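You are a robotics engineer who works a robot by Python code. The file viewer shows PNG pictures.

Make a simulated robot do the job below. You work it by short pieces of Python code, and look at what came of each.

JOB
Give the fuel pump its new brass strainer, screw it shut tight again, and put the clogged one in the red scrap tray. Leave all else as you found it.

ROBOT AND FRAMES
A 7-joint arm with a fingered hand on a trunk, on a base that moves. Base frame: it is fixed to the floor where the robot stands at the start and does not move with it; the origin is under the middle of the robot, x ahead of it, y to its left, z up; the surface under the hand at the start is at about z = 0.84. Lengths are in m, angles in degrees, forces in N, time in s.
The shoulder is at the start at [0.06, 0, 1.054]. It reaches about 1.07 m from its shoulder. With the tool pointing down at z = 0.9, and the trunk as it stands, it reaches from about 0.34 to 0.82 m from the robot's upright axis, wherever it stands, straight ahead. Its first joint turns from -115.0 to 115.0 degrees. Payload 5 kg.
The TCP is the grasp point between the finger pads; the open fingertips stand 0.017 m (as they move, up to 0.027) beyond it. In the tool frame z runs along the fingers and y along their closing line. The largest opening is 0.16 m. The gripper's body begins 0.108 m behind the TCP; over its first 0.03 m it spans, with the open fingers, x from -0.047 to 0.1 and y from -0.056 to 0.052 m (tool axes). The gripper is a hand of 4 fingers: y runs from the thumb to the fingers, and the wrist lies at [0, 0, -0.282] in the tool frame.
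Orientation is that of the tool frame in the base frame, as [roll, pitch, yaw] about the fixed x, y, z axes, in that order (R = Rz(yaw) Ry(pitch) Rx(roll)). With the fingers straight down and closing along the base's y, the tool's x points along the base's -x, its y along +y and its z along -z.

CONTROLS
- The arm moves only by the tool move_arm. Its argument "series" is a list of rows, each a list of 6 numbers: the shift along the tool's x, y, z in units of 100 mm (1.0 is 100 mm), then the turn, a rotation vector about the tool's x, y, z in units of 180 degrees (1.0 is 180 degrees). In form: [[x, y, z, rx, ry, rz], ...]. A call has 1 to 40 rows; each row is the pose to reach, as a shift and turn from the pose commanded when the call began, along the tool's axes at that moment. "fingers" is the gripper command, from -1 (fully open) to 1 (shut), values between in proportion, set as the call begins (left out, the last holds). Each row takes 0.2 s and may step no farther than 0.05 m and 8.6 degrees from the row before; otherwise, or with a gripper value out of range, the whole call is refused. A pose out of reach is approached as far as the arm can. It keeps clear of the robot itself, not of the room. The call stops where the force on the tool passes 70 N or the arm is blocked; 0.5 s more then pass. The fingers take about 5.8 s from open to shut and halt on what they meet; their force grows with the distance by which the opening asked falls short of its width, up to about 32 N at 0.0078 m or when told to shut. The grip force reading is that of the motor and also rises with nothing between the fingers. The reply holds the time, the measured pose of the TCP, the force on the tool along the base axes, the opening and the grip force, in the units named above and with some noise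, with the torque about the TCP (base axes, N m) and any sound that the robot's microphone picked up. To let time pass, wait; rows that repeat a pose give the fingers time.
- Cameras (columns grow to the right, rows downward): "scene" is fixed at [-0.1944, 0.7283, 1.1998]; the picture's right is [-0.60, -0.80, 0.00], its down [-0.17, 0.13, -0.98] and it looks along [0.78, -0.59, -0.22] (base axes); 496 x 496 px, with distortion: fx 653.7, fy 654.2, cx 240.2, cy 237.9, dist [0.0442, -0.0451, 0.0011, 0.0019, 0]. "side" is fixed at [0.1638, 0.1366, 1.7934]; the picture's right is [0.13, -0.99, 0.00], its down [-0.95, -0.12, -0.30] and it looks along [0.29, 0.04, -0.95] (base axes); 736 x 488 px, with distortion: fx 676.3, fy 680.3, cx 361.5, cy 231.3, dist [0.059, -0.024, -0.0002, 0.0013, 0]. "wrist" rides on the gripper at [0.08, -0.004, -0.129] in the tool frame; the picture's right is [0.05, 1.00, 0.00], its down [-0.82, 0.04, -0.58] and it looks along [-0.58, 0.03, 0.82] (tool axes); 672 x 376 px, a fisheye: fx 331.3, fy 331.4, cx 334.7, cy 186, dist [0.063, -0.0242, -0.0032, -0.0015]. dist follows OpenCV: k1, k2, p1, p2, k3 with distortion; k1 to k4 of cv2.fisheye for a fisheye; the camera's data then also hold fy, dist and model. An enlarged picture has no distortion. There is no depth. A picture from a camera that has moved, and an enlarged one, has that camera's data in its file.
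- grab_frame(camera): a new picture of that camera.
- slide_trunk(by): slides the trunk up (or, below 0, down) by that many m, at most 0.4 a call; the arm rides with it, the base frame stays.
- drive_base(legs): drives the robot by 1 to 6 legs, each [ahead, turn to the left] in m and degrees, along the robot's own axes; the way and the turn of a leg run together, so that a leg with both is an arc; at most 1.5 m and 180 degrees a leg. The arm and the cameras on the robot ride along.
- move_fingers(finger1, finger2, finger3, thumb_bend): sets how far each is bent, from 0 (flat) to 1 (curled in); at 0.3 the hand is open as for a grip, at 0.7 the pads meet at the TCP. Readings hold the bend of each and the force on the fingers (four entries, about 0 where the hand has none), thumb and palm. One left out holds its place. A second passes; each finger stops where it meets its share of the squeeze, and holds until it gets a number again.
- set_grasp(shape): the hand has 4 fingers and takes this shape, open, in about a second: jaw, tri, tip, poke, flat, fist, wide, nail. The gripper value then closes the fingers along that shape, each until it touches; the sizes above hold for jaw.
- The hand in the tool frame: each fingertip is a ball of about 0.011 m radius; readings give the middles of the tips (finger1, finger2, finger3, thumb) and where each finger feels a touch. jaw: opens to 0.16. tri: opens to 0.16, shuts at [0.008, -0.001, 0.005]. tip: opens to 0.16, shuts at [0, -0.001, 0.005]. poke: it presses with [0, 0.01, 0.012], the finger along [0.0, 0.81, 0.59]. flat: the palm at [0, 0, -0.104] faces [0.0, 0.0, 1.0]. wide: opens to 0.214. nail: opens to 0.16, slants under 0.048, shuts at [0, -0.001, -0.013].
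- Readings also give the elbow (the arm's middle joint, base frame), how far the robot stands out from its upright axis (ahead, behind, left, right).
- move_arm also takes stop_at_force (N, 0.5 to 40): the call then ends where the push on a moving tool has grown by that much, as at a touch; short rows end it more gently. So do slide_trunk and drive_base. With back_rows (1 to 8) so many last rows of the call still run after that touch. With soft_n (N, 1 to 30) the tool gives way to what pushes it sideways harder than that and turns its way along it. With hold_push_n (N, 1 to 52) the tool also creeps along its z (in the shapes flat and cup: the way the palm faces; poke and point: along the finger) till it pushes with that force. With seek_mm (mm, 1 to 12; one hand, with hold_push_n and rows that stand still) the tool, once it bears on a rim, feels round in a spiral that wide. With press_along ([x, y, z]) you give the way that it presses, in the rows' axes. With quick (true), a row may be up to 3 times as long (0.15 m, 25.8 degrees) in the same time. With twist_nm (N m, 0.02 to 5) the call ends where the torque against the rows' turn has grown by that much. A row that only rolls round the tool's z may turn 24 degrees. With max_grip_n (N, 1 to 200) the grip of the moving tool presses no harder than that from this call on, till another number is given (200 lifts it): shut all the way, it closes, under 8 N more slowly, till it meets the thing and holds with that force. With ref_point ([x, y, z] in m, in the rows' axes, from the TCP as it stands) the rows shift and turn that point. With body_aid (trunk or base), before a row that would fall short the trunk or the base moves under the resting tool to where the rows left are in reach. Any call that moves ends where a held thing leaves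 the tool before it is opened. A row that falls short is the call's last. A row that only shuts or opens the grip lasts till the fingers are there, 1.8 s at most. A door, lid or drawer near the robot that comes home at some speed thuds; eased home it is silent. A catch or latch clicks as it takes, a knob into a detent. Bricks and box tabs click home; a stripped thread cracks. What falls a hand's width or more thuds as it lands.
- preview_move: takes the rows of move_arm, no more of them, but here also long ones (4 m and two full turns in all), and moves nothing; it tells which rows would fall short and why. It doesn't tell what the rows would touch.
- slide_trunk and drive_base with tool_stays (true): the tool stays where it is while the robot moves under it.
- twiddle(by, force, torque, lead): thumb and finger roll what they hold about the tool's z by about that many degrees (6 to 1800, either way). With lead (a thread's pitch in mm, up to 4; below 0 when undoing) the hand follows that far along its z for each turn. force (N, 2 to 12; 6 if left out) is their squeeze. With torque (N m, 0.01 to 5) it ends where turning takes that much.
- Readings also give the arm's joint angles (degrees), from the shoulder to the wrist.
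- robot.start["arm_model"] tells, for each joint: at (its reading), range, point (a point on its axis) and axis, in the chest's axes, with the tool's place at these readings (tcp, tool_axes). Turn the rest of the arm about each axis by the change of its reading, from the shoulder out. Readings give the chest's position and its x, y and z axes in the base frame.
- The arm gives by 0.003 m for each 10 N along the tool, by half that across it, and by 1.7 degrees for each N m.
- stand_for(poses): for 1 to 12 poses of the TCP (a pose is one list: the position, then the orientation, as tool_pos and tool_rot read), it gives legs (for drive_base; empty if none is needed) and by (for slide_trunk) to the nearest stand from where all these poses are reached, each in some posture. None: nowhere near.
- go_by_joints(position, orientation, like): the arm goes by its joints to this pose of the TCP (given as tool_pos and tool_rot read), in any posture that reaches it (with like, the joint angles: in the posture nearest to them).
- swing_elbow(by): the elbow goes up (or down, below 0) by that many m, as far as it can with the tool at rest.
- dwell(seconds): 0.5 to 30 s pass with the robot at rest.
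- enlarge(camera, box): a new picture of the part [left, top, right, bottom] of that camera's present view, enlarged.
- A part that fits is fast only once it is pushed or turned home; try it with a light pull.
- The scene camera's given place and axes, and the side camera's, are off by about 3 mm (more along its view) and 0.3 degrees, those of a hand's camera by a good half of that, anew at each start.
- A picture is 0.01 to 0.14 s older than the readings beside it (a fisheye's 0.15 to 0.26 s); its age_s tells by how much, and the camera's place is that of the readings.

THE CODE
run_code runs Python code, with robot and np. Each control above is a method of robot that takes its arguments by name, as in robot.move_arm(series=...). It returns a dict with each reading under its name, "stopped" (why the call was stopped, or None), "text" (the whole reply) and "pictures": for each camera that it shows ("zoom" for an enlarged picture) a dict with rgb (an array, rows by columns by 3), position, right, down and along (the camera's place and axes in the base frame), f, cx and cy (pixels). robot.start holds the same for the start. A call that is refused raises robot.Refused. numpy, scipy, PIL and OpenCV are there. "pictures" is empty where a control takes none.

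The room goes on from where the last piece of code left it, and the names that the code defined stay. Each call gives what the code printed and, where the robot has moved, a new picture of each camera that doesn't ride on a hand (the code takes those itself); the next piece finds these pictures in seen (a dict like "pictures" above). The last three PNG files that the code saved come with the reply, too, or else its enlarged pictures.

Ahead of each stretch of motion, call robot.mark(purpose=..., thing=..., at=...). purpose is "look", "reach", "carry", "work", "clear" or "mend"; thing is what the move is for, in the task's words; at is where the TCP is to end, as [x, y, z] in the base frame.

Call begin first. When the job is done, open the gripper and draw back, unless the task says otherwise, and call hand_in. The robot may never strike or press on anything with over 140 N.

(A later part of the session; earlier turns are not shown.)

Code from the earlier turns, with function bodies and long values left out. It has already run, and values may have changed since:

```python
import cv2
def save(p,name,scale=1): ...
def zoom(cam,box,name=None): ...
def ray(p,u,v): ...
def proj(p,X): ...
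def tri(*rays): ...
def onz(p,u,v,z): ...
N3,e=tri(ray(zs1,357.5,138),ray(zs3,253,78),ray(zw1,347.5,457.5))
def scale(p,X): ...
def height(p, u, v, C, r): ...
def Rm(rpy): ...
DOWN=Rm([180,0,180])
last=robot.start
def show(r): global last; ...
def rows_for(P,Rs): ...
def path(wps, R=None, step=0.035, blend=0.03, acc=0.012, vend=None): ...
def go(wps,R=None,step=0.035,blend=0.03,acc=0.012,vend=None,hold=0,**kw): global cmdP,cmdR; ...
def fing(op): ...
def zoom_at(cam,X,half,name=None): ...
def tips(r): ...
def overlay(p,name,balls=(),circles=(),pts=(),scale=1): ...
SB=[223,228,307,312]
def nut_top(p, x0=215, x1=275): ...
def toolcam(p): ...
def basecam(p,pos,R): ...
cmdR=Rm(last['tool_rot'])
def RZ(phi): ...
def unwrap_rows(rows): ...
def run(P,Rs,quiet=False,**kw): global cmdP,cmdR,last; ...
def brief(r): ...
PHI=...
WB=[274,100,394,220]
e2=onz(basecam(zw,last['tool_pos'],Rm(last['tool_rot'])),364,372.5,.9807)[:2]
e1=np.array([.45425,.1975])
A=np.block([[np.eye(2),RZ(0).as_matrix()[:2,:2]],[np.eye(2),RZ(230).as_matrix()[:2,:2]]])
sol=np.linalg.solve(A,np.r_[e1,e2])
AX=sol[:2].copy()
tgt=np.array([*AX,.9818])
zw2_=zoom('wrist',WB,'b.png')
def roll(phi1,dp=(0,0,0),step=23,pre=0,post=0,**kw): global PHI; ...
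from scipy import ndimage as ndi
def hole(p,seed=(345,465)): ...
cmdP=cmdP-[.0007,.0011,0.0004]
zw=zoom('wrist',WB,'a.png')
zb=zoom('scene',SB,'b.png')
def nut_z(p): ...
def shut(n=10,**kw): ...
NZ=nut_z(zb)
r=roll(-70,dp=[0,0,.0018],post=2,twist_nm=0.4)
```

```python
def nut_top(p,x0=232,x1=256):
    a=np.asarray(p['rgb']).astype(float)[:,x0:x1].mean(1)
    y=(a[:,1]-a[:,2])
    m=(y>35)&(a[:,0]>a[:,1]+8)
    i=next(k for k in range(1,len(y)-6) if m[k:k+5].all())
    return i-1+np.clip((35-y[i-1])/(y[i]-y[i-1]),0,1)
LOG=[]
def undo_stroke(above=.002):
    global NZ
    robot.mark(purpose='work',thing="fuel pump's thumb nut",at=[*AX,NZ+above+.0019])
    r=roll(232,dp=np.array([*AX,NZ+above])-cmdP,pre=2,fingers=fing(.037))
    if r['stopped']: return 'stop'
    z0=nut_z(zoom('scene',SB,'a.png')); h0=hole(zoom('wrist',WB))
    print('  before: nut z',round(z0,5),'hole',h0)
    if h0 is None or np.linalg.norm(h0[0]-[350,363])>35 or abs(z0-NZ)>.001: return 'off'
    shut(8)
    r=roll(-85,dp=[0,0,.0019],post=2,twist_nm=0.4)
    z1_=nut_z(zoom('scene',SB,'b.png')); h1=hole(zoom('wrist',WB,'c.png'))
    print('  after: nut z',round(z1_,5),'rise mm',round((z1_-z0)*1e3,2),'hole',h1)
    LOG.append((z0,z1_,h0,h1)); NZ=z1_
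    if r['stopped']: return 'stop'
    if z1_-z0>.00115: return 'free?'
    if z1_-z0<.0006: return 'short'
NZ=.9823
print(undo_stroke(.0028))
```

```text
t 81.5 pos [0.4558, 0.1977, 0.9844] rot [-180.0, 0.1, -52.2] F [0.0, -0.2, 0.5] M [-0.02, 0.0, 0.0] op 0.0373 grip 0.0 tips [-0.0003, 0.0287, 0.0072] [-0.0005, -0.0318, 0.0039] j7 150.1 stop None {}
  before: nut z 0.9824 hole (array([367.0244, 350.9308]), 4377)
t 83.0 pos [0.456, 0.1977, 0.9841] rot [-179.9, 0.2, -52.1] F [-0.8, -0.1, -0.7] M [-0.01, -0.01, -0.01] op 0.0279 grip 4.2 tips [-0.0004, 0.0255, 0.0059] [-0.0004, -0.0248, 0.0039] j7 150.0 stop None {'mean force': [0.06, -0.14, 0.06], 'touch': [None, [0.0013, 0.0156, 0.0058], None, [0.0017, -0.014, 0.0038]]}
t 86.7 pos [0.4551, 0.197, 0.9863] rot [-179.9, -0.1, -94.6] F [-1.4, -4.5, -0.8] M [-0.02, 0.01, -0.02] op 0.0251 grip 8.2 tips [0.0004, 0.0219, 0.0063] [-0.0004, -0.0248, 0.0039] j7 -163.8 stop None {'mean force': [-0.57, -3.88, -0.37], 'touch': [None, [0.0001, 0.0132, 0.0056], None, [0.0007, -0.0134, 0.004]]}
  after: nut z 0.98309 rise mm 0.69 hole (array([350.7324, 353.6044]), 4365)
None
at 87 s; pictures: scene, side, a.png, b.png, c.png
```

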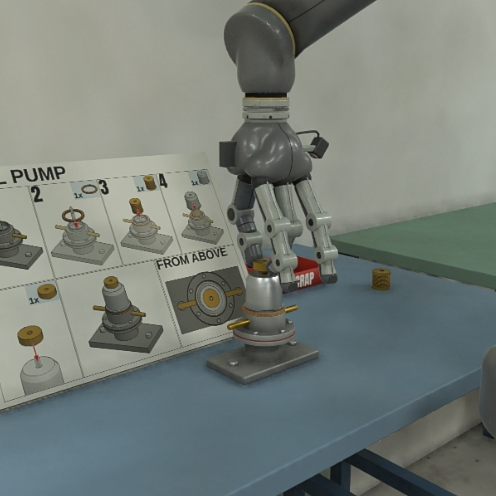

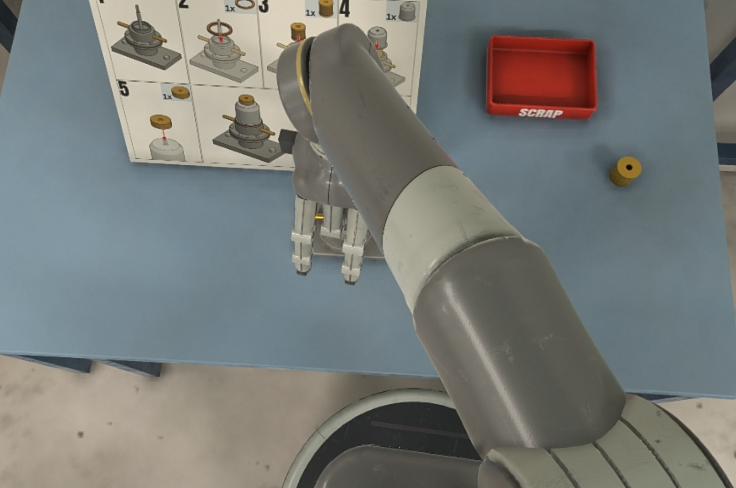

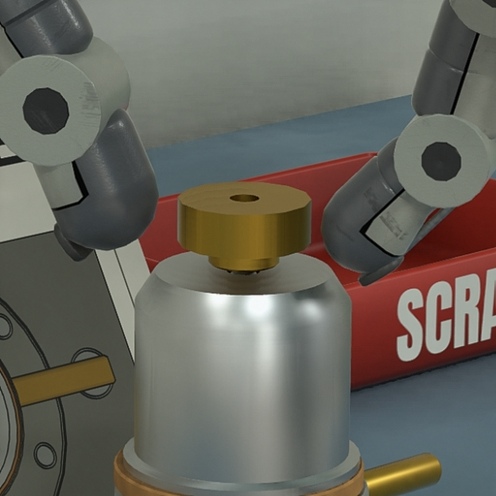

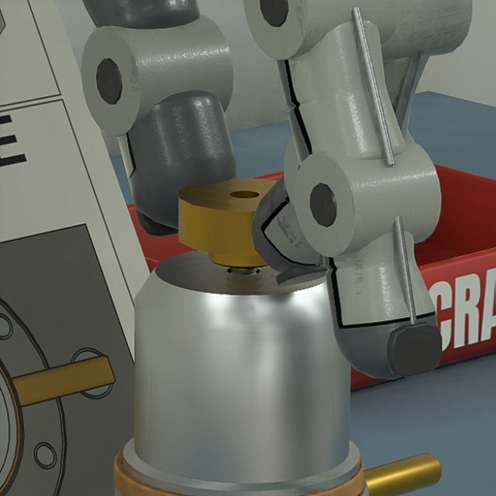

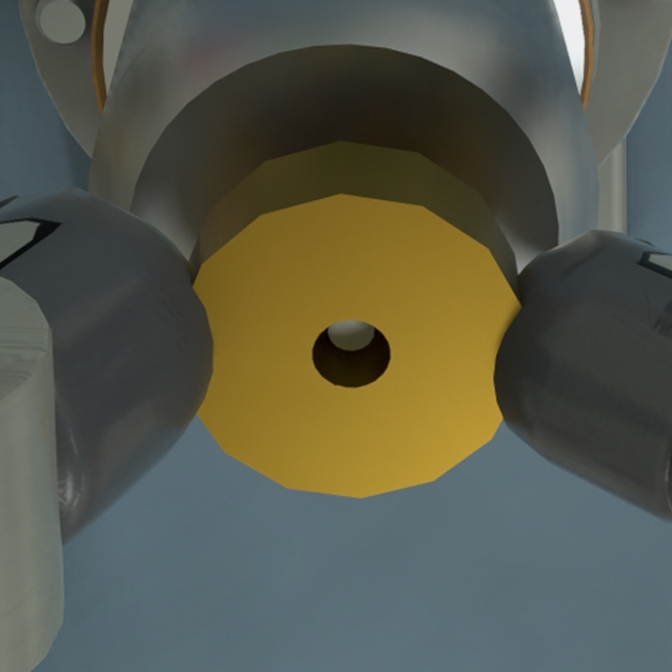

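```python
cmdP=cmdP+[.0007,.0007,-0.0004]
for i in range(3):
    s=undo_stroke(.0015)
    if s: print(s);break
```

```text
t 91.5 pos [0.4545, 0.1963, 0.9863] rot [179.9, -0.2, -52.2] F [-0.4, 0.1, -0.8] M [0.0, -0.01, 0.03] op 0.0364 grip 0.1 tips [-0.0002, 0.0294, 0.0063] [0.0002, -0.0312, 0.0034] j7 150.4 stop None {}
  before: nut z 0.9832 hole (array([347.6816, 357.7542]), 4321)
t 93.0 pos [0.4546, 0.1964, 0.9859] rot [179.9, -0.1, -51.8] F [-0.5, 0.3, 0.2] M [-0.02, -0.01, 0.03] op 0.0244 grip 8.6 tips [0.0003, 0.0208, 0.0063] [0.0004, -0.0248, 0.0043] j7 150.0 stop None {'mean force': [0.03, -0.08, 0.21], 'touch': [None, [-0.0006, 0.0134, 0.0062], None, [0.0007, -0.015, 0.0037]]}
t 96.7 pos [0.455, 0.1977, 0.9864] rot [180.0, 0.1, -95.0] F [0.4, 0.3, -0.6] M [0.0, 0.02, 0.02] op 0.0232 grip 7.5 tips [0.0003, 0.0208, 0.0063] [0.0004, -0.0248, 0.0043] j7 -164.3 stop None {'mean force': [0.13, -0.3, -0.17], 'touch': [None, [-0.0008, 0.0123, 0.0059], None, [0.0013, -0.0147, 0.0036]]}
  after: nut z 0.98389 rise mm 0.69 hole (array([346.8945, 361.1473]), 4407)
t 101.4 pos [0.4551, 0.1963, 0.9855] rot [179.8, 0.3, -52.3] F [0.7, 0.1, -0.6] M [-0.01, 0.01, 0.0] op 0.0366 grip 0.2 tips [0.0001, 0.0291, 0.0058] [-0.0009, -0.0307, 0.004] j7 150.1 stop None {}
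  before: nut z 0.98393 hole (array([358.0353, 365.8522]), 4337)
t 102.9 pos [0.4549, 0.1964, 0.9853] rot [180.0, 0.1, -51.9] F [0.1, 0.0, 0.2] M [-0.02, -0.04, -0.01] op 0.0238 grip 7.8 tips [-0.0008, 0.0217, 0.0054] [-0.0006, -0.0245, 0.0042] j7 149.7 stop None {'mean force': [0.04, -0.13, -0.04], 'touch': [None, [-0.0019, 0.0134, 0.0058], None, [0.0012, -0.0142, 0.0049]]}
t 106.6 pos [0.4532, 0.1966, 0.9873] rot [-179.9, 0.1, -94.8] F [0.2, 0.8, 0.0] M [0.02, -0.02, 0.02] op 0.0229 grip 8.0 tips [-0.0008, 0.0217, 0.0054] [-0.0006, -0.0245, 0.0042] j7 -164.6 stop None {'mean force': [0.28, -0.17, -0.32], 'touch': [None, [-0.0005, 0.0143, 0.0065], None, [0.0013, -0.0144, 0.0035]]}
  after: nut z 0.98529 rise mm 1.36 hole (array([352.1926, 362.2328]), 4407)
free?
at 107 s; pictures: scene, side, a.png, b.png, c.png
```

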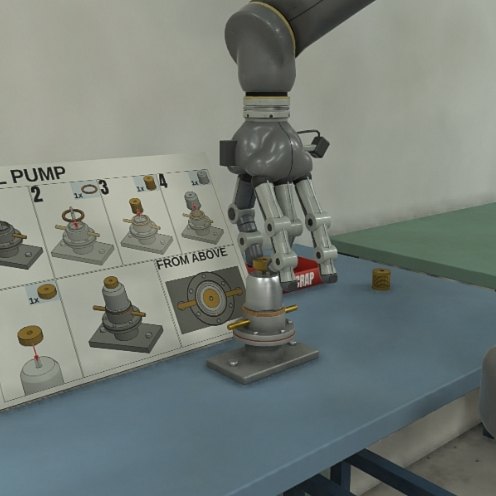

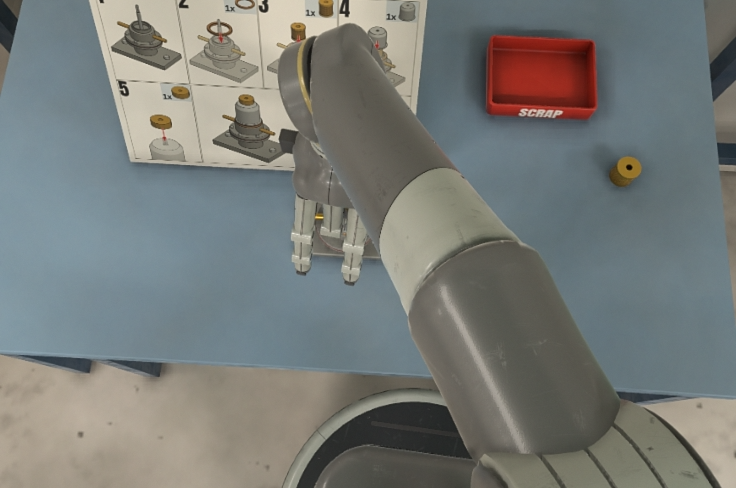

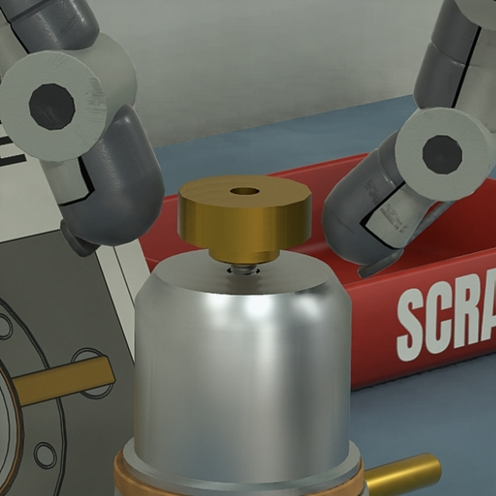

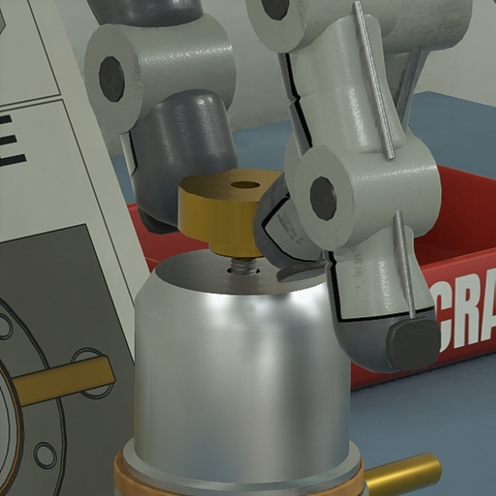

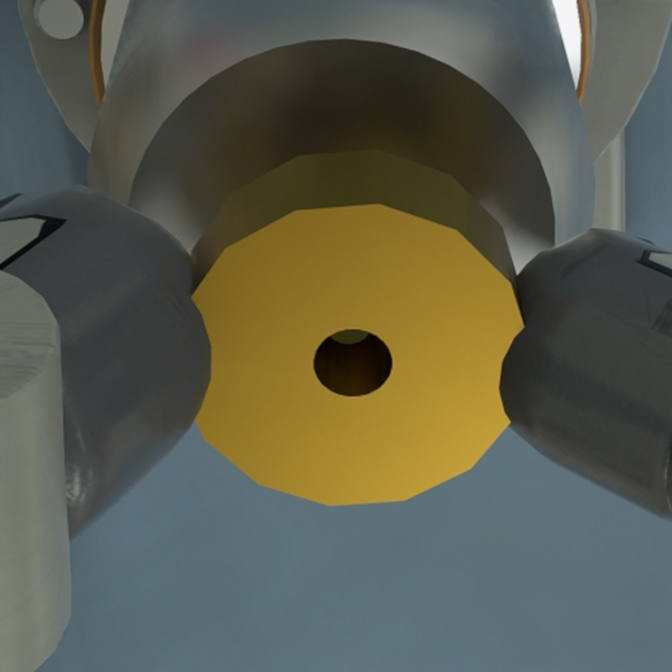

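```python
NUT_REST=np.array([.44,.04])
robot.mark(purpose='carry',thing="fuel pump's thumb nut",at=[*NUT_REST,.857])
def go(wps,R=None,step=0.035,blend=0.03,acc=0.012,vend=None,hold=0,pre=0,**kw):
    P,Rs=path(wps,R,step,blend,acc,vend)
    P=[cmdP.copy()]*pre+P+[P[-1]]*hold; Rs=[cmdR]*pre+Rs+[Rs[-1]]*hold
    print('rows',len(P),'to',P[-1])
    return run(P,Rs,quiet=True,**kw)
print(cmdP)
r=go([[*AX,1.006]],step=.005,acc=.002,vend=.005,stop_at_force=4)
zb=zoom('scene',SB,'a.png'); print(nut_z(zb))
print(hole(zoom('wrist',WB,'b.png')))
```

```text
[0.4538 0.1967 0.9873]
rows 5 to [0.4538 0.1967 1.006 ]
t 108.1 pos [0.4546, 0.1964, 1.0054] rot [-179.9, 0.1, -95.1] F [-0.1, -0.4, -1.0] M [0.0, 0.01, 0.0] op 0.0229 grip 8.0 tips [-0.0008, 0.0217, 0.0054] [-0.0006, -0.0245, 0.0042] j7 -166.2 stop None {'touch': [None, [-0.0007, 0.0143, 0.0064], None, [0.0006, -0.0137, 0.0042]]}
0.9983322950039651
(array([352.8257, 362.346 ]), 4430)
at 108 s; pictures: scene, side, a.png, b.png
```

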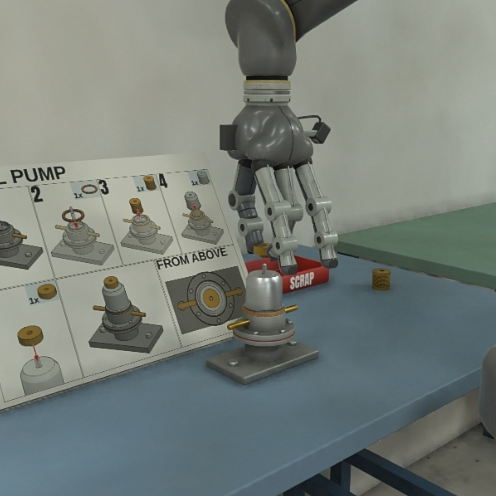

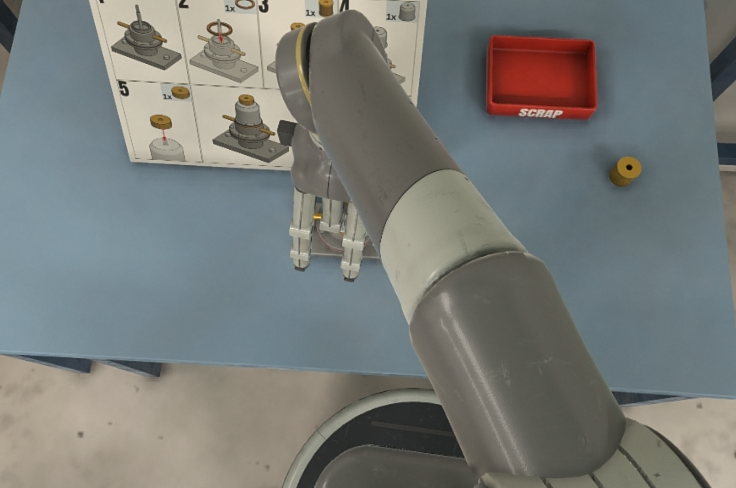

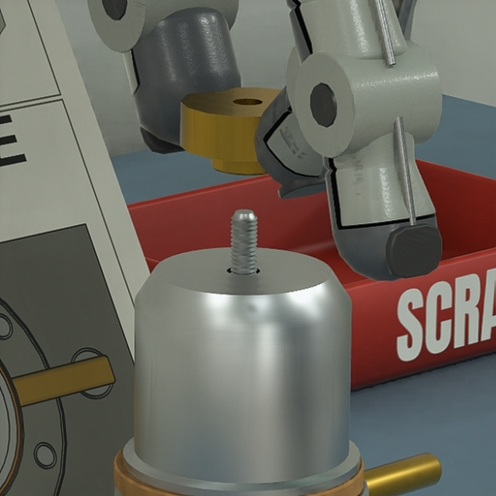

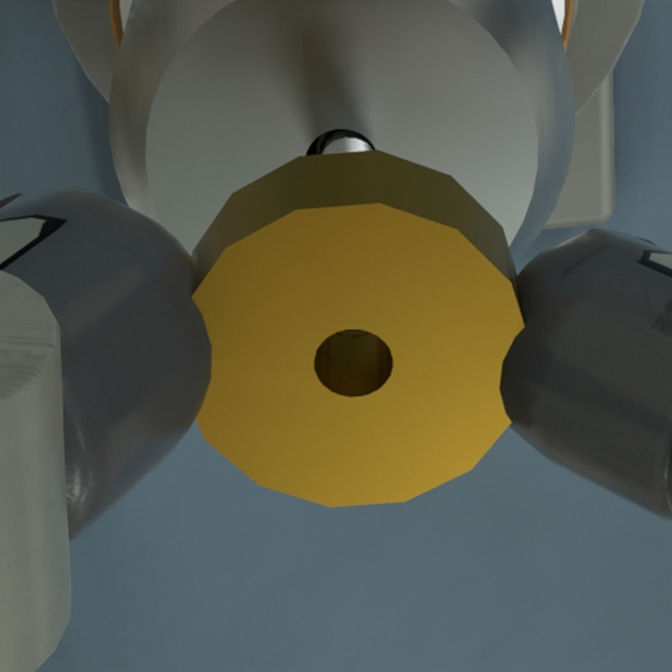

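```python
NUT_REST=np.array([.42,.36])
robot.mark(purpose='carry',thing="fuel pump's thumb nut",at=[*NUT_REST,.858])
wps=[[AX[0]-.002,AX[1]+.012,1.02],[*NUT_REST,1.01],[*NUT_REST,.866]]
P,Rs=path(wps,DOWN,0.03,[.015,.07],.01,.008)
print(robot.preview_move(series=rows_for(P,Rs))['text'])
r=go(wps,DOWN,0.03,[.015,.07],.01,.008); PHI=0
r=go([[*NUT_REST,.8565]],step=.0015,acc=.0015,stop_at_force=2)
print(last['bend'],last['finger forces'])
zn=zoom_at('scene',[*NUT_REST,.86],42,'a.png')
print(hole(zoom('wrist',WB,'b.png')))
```

```text
every row is in reach
fingertips at the last pose, as now bent (base frame): [[0.391, 0.455, 0.861], [0.421, 0.382, 0.861], [0.451, 0.455, 0.862], [0.421, 0.336, 0.863]]
rows 14 to [0.42  0.36  0.866]
t 111.2 pos [0.4198, 0.3605, 0.867] rot [-180.0, -0.1, 179.8] F [0.1, -0.3, 0.0] M [0.0, -0.01, -0.02] op 0.0225 grip 7.9 tips [0.0004, 0.0231, 0.0071] [-0.0006, -0.0245, 0.0042] j7 -48.7 stop None {'touch': [None, [-0.0005, 0.0148, 0.0062], None, [0.0014, -0.0124, 0.0041]]}
rows 7 to [0.42   0.36   0.8565]
t 113.2 pos [0.4205, 0.361, 0.8597] rot [179.9, -0.1, 179.9] F [1.2, -0.7, 0.4] M [0.01, 0.0, -0.04] op 0.0225 grip 7.5 tips [0.0004, 0.0231, 0.0071] [-0.0006, -0.0245, 0.0042] j7 -48.1 stop stopped in row 7: the force on the tool changed by as much as was asked; the commanded pose now lies on the row's line, as far along as the tool got {'touch': [None, [-0.0017, 0.0165, 0.0075], None, [0.0009, -0.0125, 0.0039]], 'stopped in row 7': "the force on the tool changed by as much as was asked; the commanded pose now lies on the row's line, as far along as the tool got"}
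[0.26, 0.64, 0.26, 0.64] [0.0, 8.5, 0.0, 0.0, 7.1, 0.0]
(array([363.3341, 362.8839]), 4358)
at 113 s; pictures: scene, side, a.png, b.png
```

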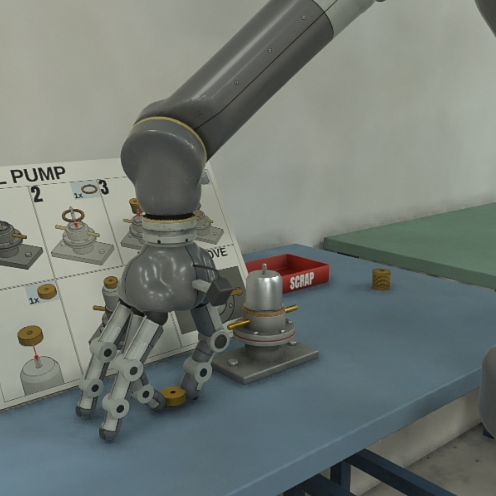

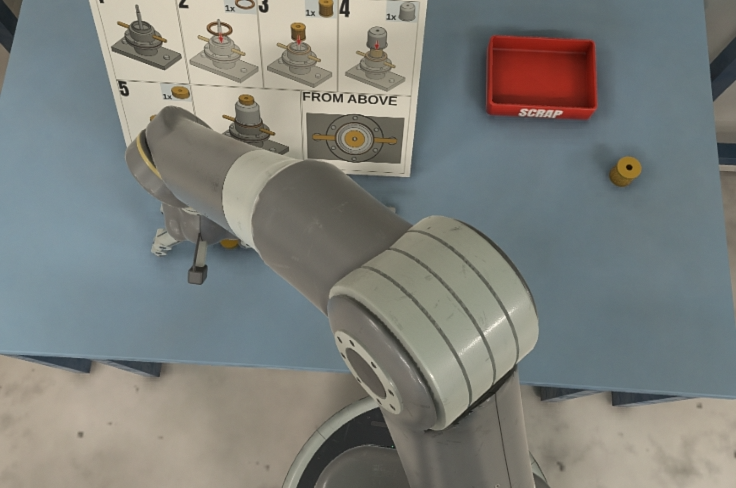

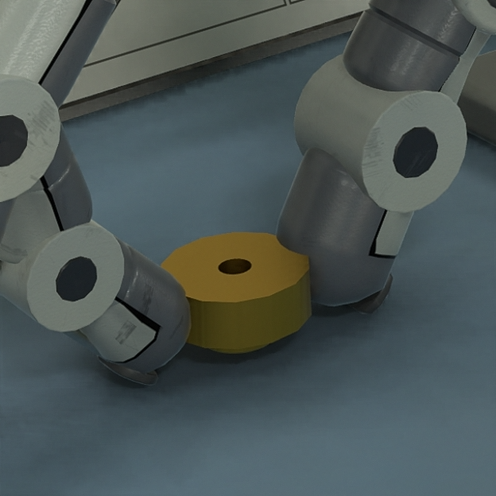

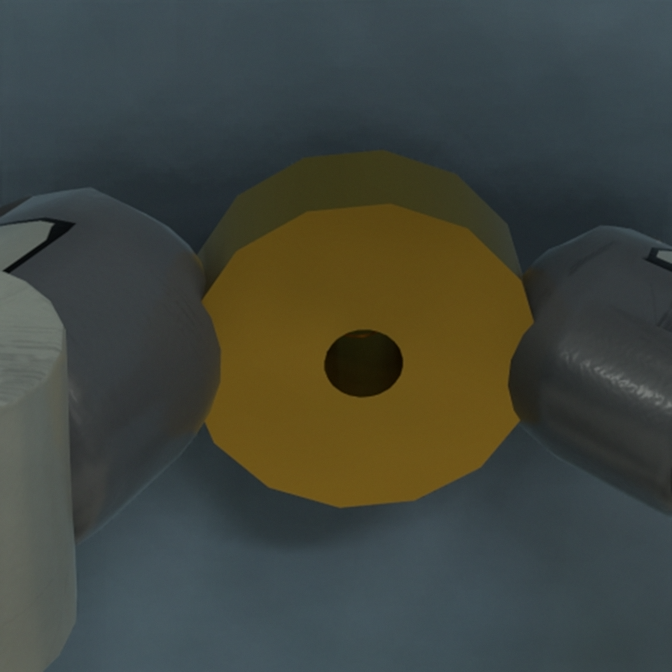

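```python
cmdP=np.array([*NUT_REST,.8592]); cmdR=DOWN
robot.mark(purpose='clear',thing="fuel pump's thumb nut",at=[*NUT_REST,.8592])
run([cmdP],[cmdR],quiet=True,fingers=fing(.04))
zn=zoom_at('scene',[*NUT_REST,.86],42,'a.png')
hn=hole(zoom('wrist',WB)); print(hn)
robot.mark(purpose='reach',thing="fuel pump's dome",at=[*AX,.956])
r=go([[*NUT_REST,1.025],[*AX,1.025],[*AX,.975]],DOWN,0.035,[.08,.035],.012,.008,fingers=fing(.064))
zd=zoom('wrist',[244,60,424,240]); 
overlay(toolcam(zd),'b.png',circles=[([-.0002,.0006,.975-.965],.019)],pts=[[-.0002,.0006,.975-.9788]])
zoom('scene',SB,'c.png');
```

```text
t 114.7 pos [0.4215, 0.3592, 0.8592] rot [179.9, -0.1, 179.9] F [0.5, -0.3, 0.0] M [-0.04, 0.0, 0.01] op 0.0428 grip 0.0 tips [0.0004, 0.0316, 0.0061] [-0.0008, -0.0337, 0.004] j7 -48.2 stop None {'mean force': [0.27, -0.34, 0.73]}
(array([357.5087, 344.072 ]), 4335)
rows 13 to [0.4538 0.1967 0.975 ]
t 117.8 pos [0.4544, 0.1961, 0.9746] rot [-180.0, -0.2, 179.9] F [-0.3, -0.1, 0.2] M [0.0, -0.01, 0.01] op 0.0636 grip 0.0 tips [0.0001, 0.042, 0.0055] [-0.0002, -0.0446, 0.0041] j7 -79.6 stop None {}
at 118 s; pictures: scene, side, a.png, b.png, c.png
```

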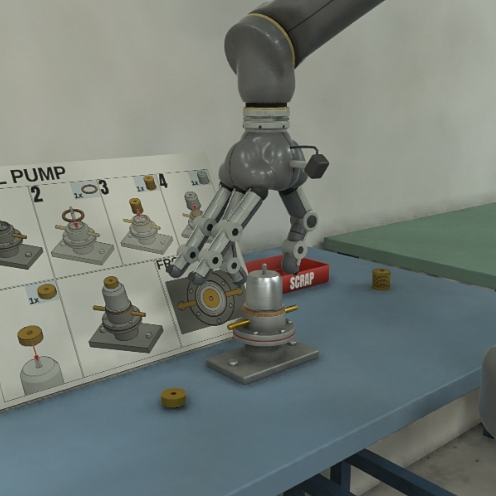

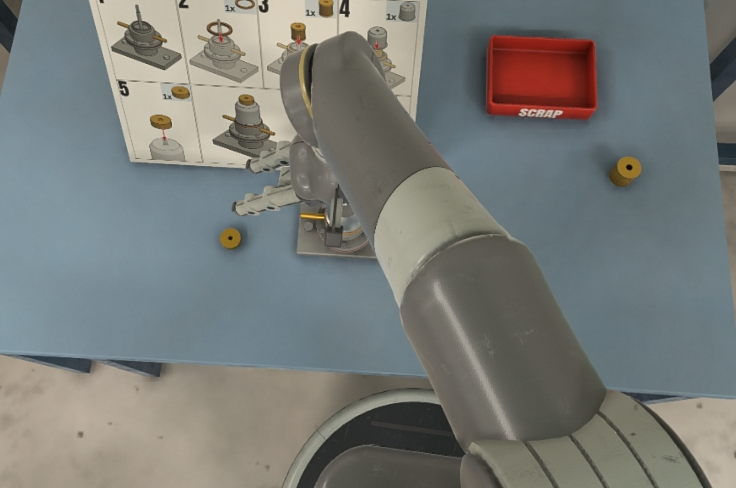

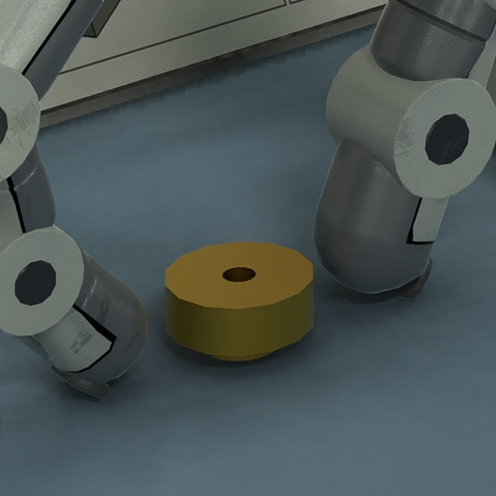

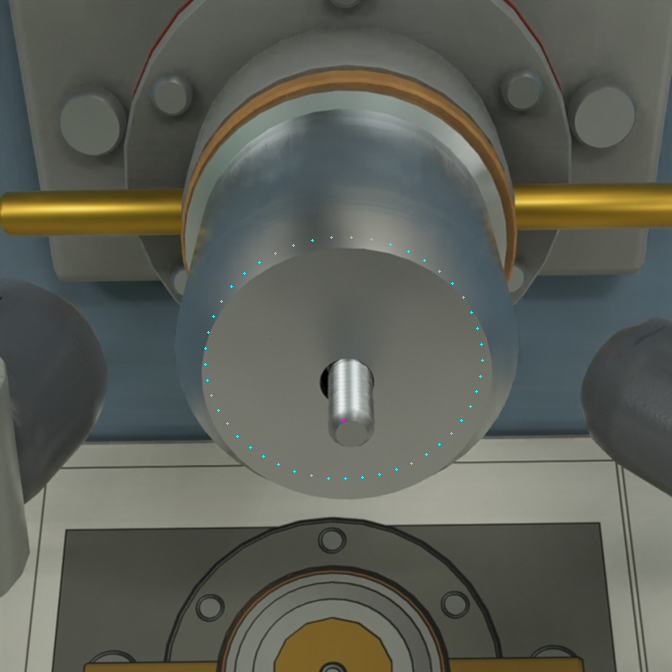

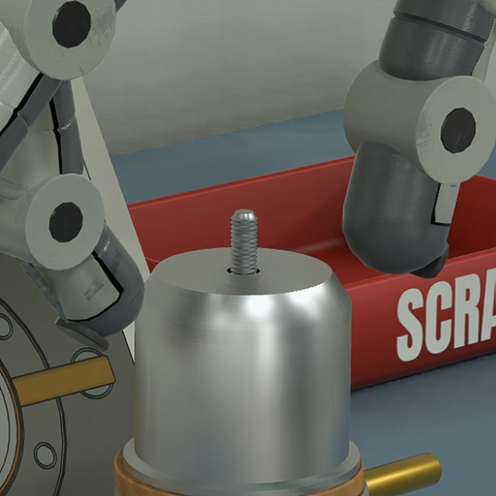

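```python
G=AX+[.001,.0004]
r=go([[*G,.956]],step=.008,acc=.005,fingers=fing(.054))
zg0=zoom('wrist',[244,90,424,270])
shut(8)
zg=zoom('wrist',[244,90,424,270])
overlay(toolcam(zg),'a.png',circles=[([-.0002,.0006,.956-.965],.0195)],pts=[[-.0002,.0006,.956-.9788]])
zoom('scene',SB,'b.png');
```

```text
rows 4 to [0.4548 0.1971 0.956 ]
t 118.8 pos [0.4555, 0.1968, 0.955] rot [-180.0, -0.2, 179.9] F [0.1, -0.2, -0.2] M [-0.01, 0.03, -0.02] op 0.0538 grip 0.0 tips [0.0, 0.0375, 0.0064] [0.0001, -0.0387, 0.0043] j7 -78.2 stop None {}
t 120.1 pos [0.4555, 0.1968, 0.9553] rot [179.9, -0.1, 179.9] F [0.4, 1.2, -0.4] M [0.0, -0.01, -0.02] op 0.0466 grip 7.6 tips [-0.0004, 0.0332, 0.0064] [0.0003, -0.0342, 0.0031] j7 -78.2 stop None {'mean force': [0.29, -0.1, 0.19], 'touch': [None, [0.0016, 0.0251, 0.0053], None, [-0.0017, -0.025, 0.0038]]}
at 120 s; pictures: scene, side, a.png, b.png
```

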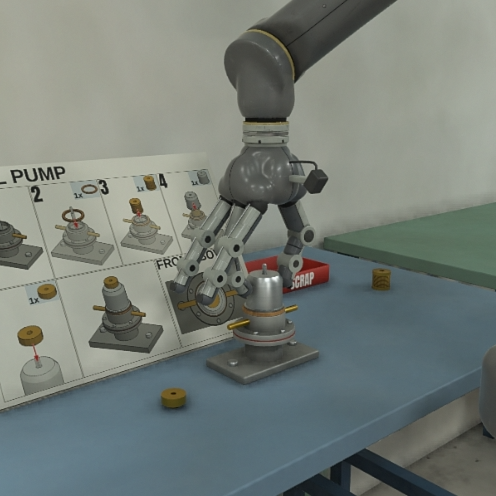

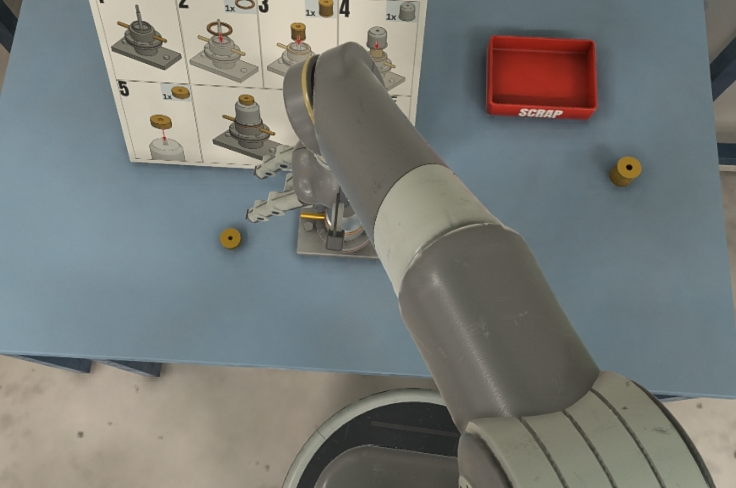

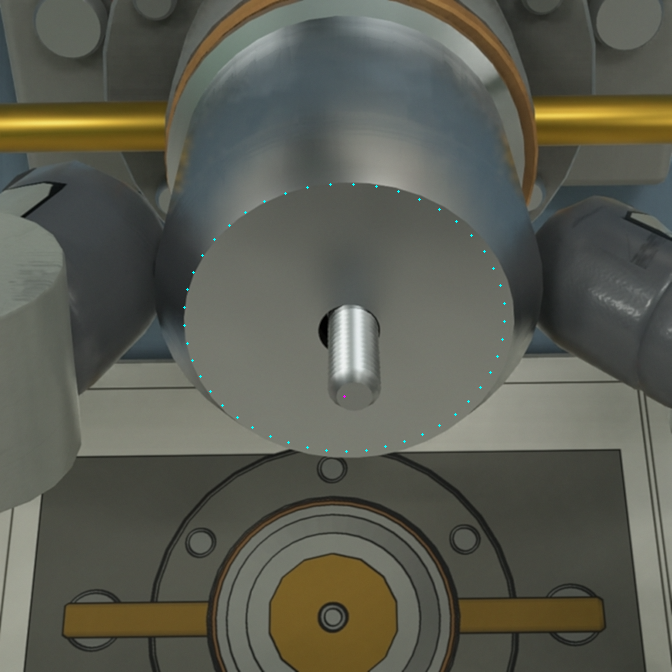

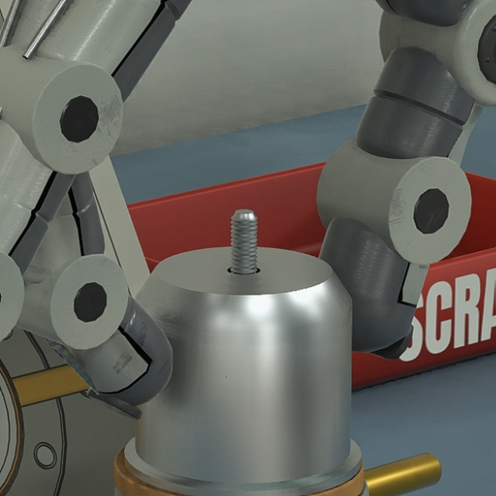

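```python
DOME_REST=np.array([.455,-.02])
robot.mark(purpose='carry',thing="fuel pump's dome",at=[*DOME_REST,.876])
G=G+[0,.0004]
r=go([[*G,1.030]],step=.005,acc=.0025,vend=.005,stop_at_force=6)
SB2=[203,205,327,329]
zoom('scene',SB2,'a.png')
zdl=zoom('wrist',[214,30,454,270],'b.png')
SB3=[223,255,307,339]
zo=zoom('scene',SB3,'c.png')
zdome_up=zoom('scene',[223,200,307,284])
```

```text
rows 16 to [0.4548 0.1975 1.03  ]
t 123.7 pos [0.4552, 0.1973, 1.0288] rot [179.9, -0.1, 179.9] F [0.5, 0.0, -0.8] M [0.01, -0.04, -0.01] op 0.0465 grip 8.4 tips [-0.0004, 0.0332, 0.0064] [0.0003, -0.0342, 0.0031] j7 -84.0 stop None {'touch': [None, [0.0011, 0.0256, 0.0062], None, [-0.0012, -0.0246, 0.0044]]}
at 124 s; pictures: scene, side, a.png, b.png, c.png
```

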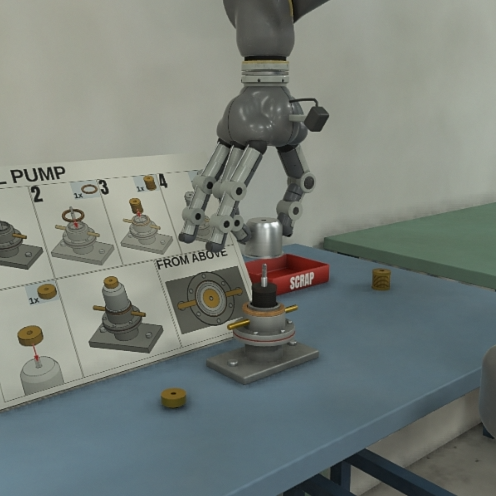

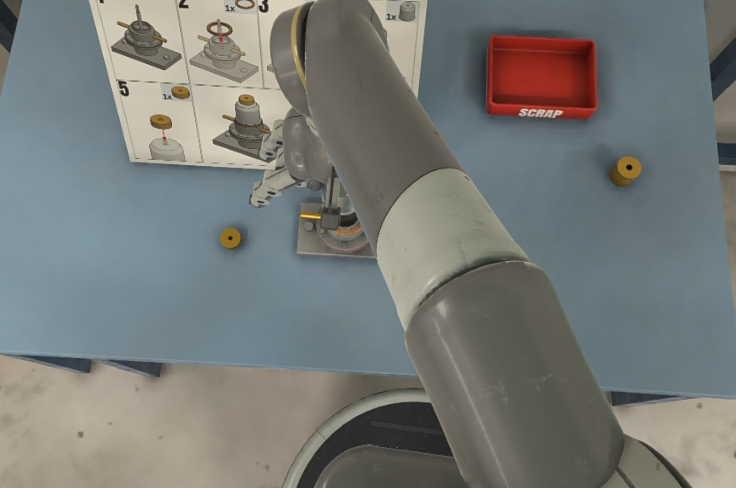

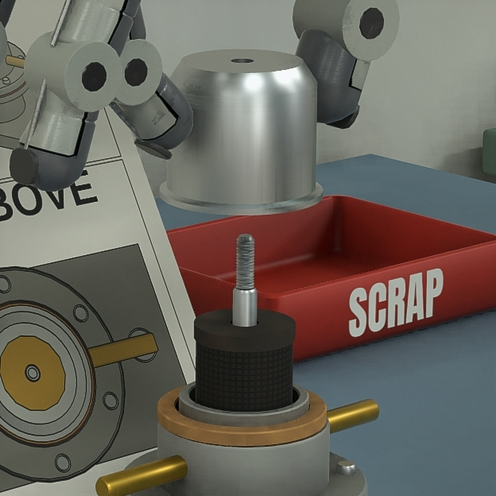

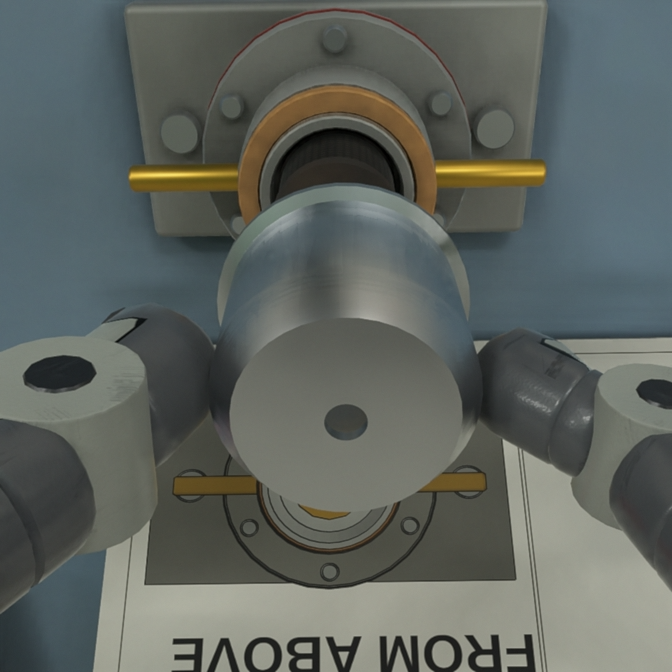

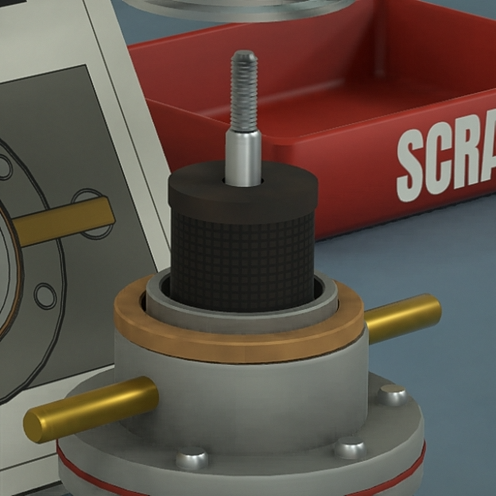

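```python
print('old top',height(zo,244,180,N3,0),'tip',height(zo,244,52,N3,0),'shoulder',height(zo,244,132,N3,0),'spigot',height(zo,242,317,N3,.0215))
r=go([[G[0],G[1]-.012,1.038],[*DOME_REST,1.035],[*DOME_REST,.882]],DOWN,0.032,[.012,.07],.01,.008)
r=go([[*DOME_REST,.874]],step=.0015,acc=.0015,stop_at_force=2)
zn=zoom_at('side',[*DOME_REST,.86],60,'a.png')
zdr=zoom('wrist',[214,30,454,270],'b.png')
```

```text
old top 0.9493786638698053 tip 0.9792222442912577 shoulder 0.9606219729838351 spigot 0.9241906971674712
rows 14 to [ 0.455 -0.02   0.882]
t 127.0 pos [0.4556, -0.0207, 0.8819] rot [179.9, -0.2, 179.9] F [0.5, 0.0, -0.8] M [0.02, 0.0, -0.01] op 0.0465 grip 8.2 tips [-0.0004, 0.0332, 0.0064] [0.0003, -0.0342, 0.0031] j7 -105.0 stop None {'touch': [None, [0.0007, 0.0252, 0.0061], None, [-0.0012, -0.0251, 0.0033]]}
rows 6 to [ 0.455 -0.02   0.874]
t 128.7 pos [0.4573, -0.0211, 0.8753] rot [179.9, -0.1, 179.9] F [-0.2, -0.8, 1.6] M [0.02, -0.03, -0.01] op 0.0468 grip 8.3 tips [-0.0004, 0.0332, 0.0064] [0.0003, -0.0342, 0.0031] j7 -104.7 stop stopped in row 6: the force on the tool changed by as much as was asked; the commanded pose now lies on the row's line, as far along as the tool got {'touch': [None, [0.0011, 0.0248, 0.0061], None, [-0.0013, -0.0251, 0.0035]], 'stopped in row 6': "the force on the tool changed by as much as was asked; the commanded pose now lies on the row's line, as far along as the tool got"}
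at 129 s; pictures: scene, side, a.png, b.png
```

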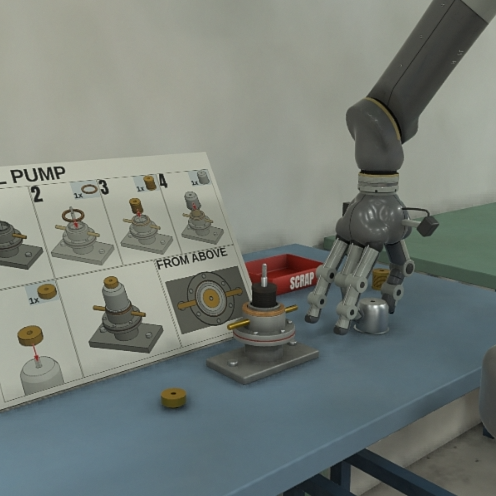

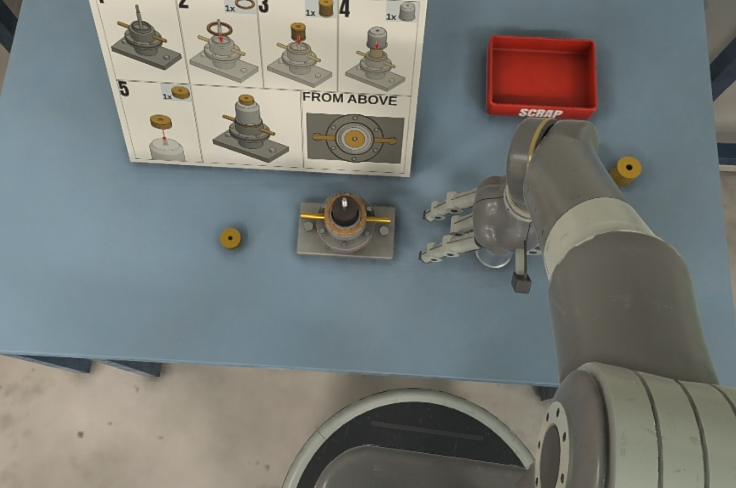

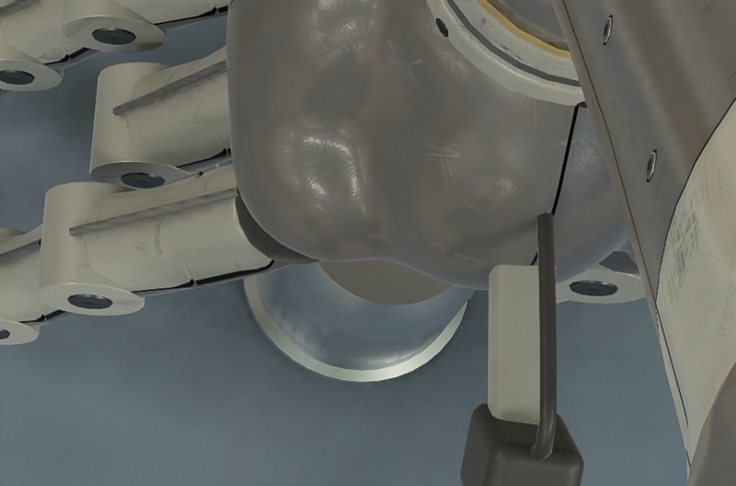

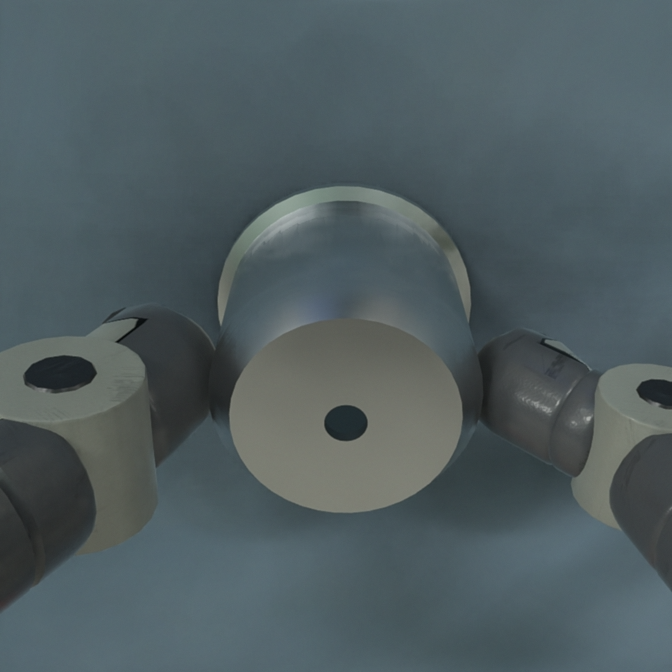

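```python
zp=zoom('side',[284,176,408,258],'c.png')
cmdP=np.array([*DOME_REST,.8755]); cmdR=DOWN
robot.mark(purpose='clear',thing="fuel pump's dome",at=list(cmdP))
run([cmdP],[cmdR],quiet=True,fingers=fing(.058))
zdr2=zoom('wrist',[214,30,454,270])
robot.mark(purpose='reach',thing="clogged strainer",at=[*G,.9485])
r=go([[*DOME_REST,1.03],[*G,1.03],[*G,.9485]],DOWN,0.035,[.06,.04],.012,.007)
DB=[244,60,424,240]
zd=zoom('wrist',DB); 
overlay(toolcam(zd),'a.png',circles=[([-.0002,.0006,.948-.9495],.017)],pts=[[-.0002,.0006,.948-.979]])
zoom('scene',SB3,'b.png');
```

```text
t 130.0 pos [0.4573, -0.021, 0.875] rot [179.9, -0.1, 179.9] F [0.3, -0.5, 1.1] M [-0.02, -0.02, 0.02] op 0.0568 grip 0.1 tips [-0.0003, 0.0392, 0.0061] [-0.0009, -0.0408, 0.0041] j7 -104.6 stop None {'mean force': [0.0, -0.08, 0.18]}
rows 15 to [0.4548 0.1975 0.9485]
t 133.5 pos [0.4557, 0.197, 0.9496] rot [179.9, 0.1, -180.0] F [-0.1, -0.5, 0.1] M [0.04, 0.0, 0.01] op 0.0573 grip 0.0 tips [-0.0003, 0.0392, 0.0061] [-0.0009, -0.0408, 0.0041] j7 -77.3 stop None {}
at 134 s; pictures: scene, side, c.png, a.png, b.png
```

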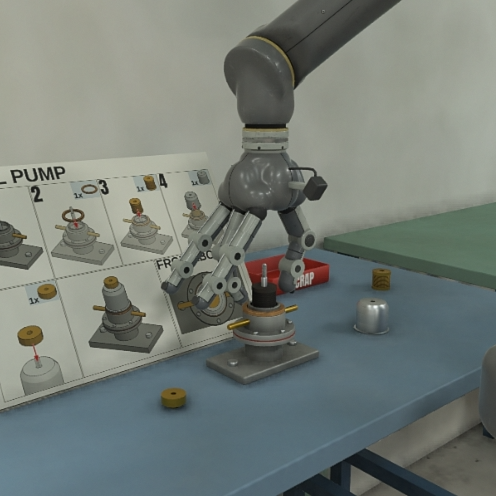

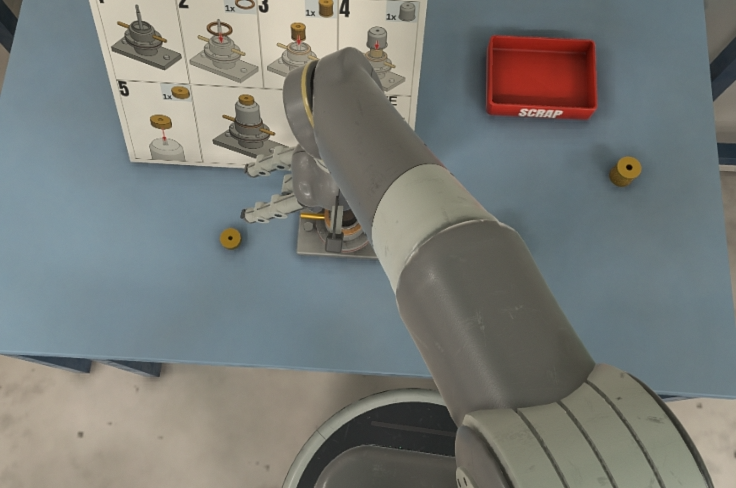

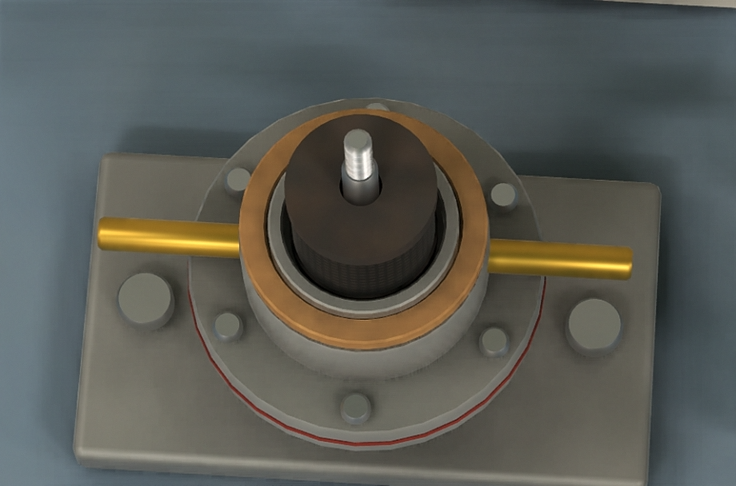

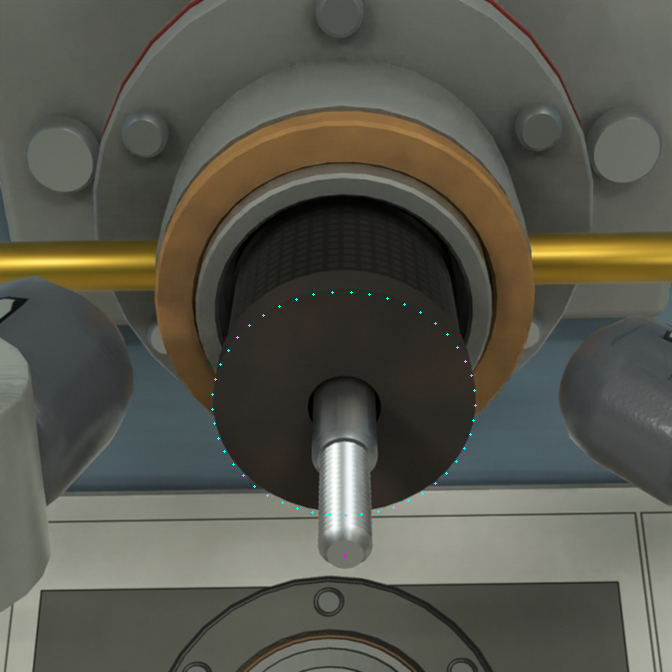

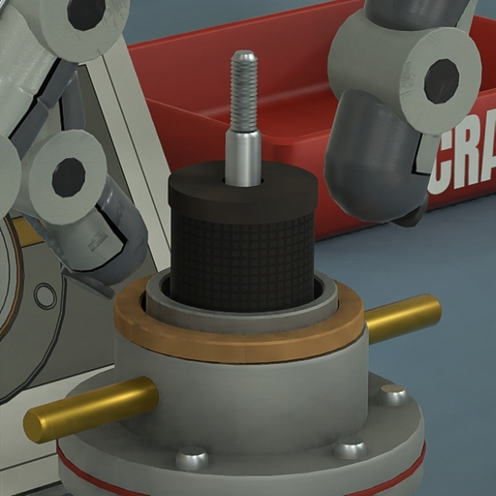

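```python
G2=G+[-.0006,0]
r=go([[*G2,.9475]],hold=6,fingers=1,max_grip_n=8)
zo_g=zoom('wrist',DB,'a.png')
if r['finger_force']<6: shut(8)
TRAY=np.array([.728,-.052])
robot.mark(purpose='carry',thing="clogged strainer",at=[*TRAY,.875])
r=go([[*G2,1.022]],step=.005,acc=.0025,vend=.005,stop_at_force=6)
print(last['bend'],last['fingertips'])
zo_up=zoom('scene',SB2,'b.png')
zo_upw=zoom('wrist',[214,30,454,270],'c.png')
```

```text
rows 7 to [0.4542 0.1975 0.9475]
t 135.4 pos [0.4552, 0.1981, 0.9479] rot [179.9, 0.1, -180.0] F [0.9, 0.5, 0.2] M [-0.03, 0.0, -0.01] op 0.0305 grip 7.9 tips [0.0, 0.0256, 0.0061] [0.0002, -0.0294, 0.0034] j7 -77.1 stop None {'mean force': [-0.15, 0.1, 0.37], 'touch': [None, [0.0017, 0.0164, 0.0063], None, [-0.0017, -0.0165, 0.0041]]}
rows 16 to [0.4542 0.1975 1.022 ]
t 139.0 pos [0.4547, 0.1981, 1.0227] rot [179.9, 0.1, -179.9] F [-0.4, 0.4, -0.5] M [-0.02, 0.01, 0.02] op 0.0298 grip 8.3 tips [0.0, 0.0256, 0.0061] [0.0005, -0.0267, 0.0043] j7 -83.3 stop None {'touch': [None, [0.0013, 0.0174, 0.0064], None, [-0.0025, -0.0173, 0.0048]]}
[0.27, 0.63, 0.27, 0.62] [[0.0301, 0.0949, 0.0043], [0.0, 0.0256, 0.0061], [-0.0295, 0.0958, 0.0054], [0.0005, -0.0267, 0.0043]]
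at 139 s; pictures: scene, side, a.png, b.png, c.png
```

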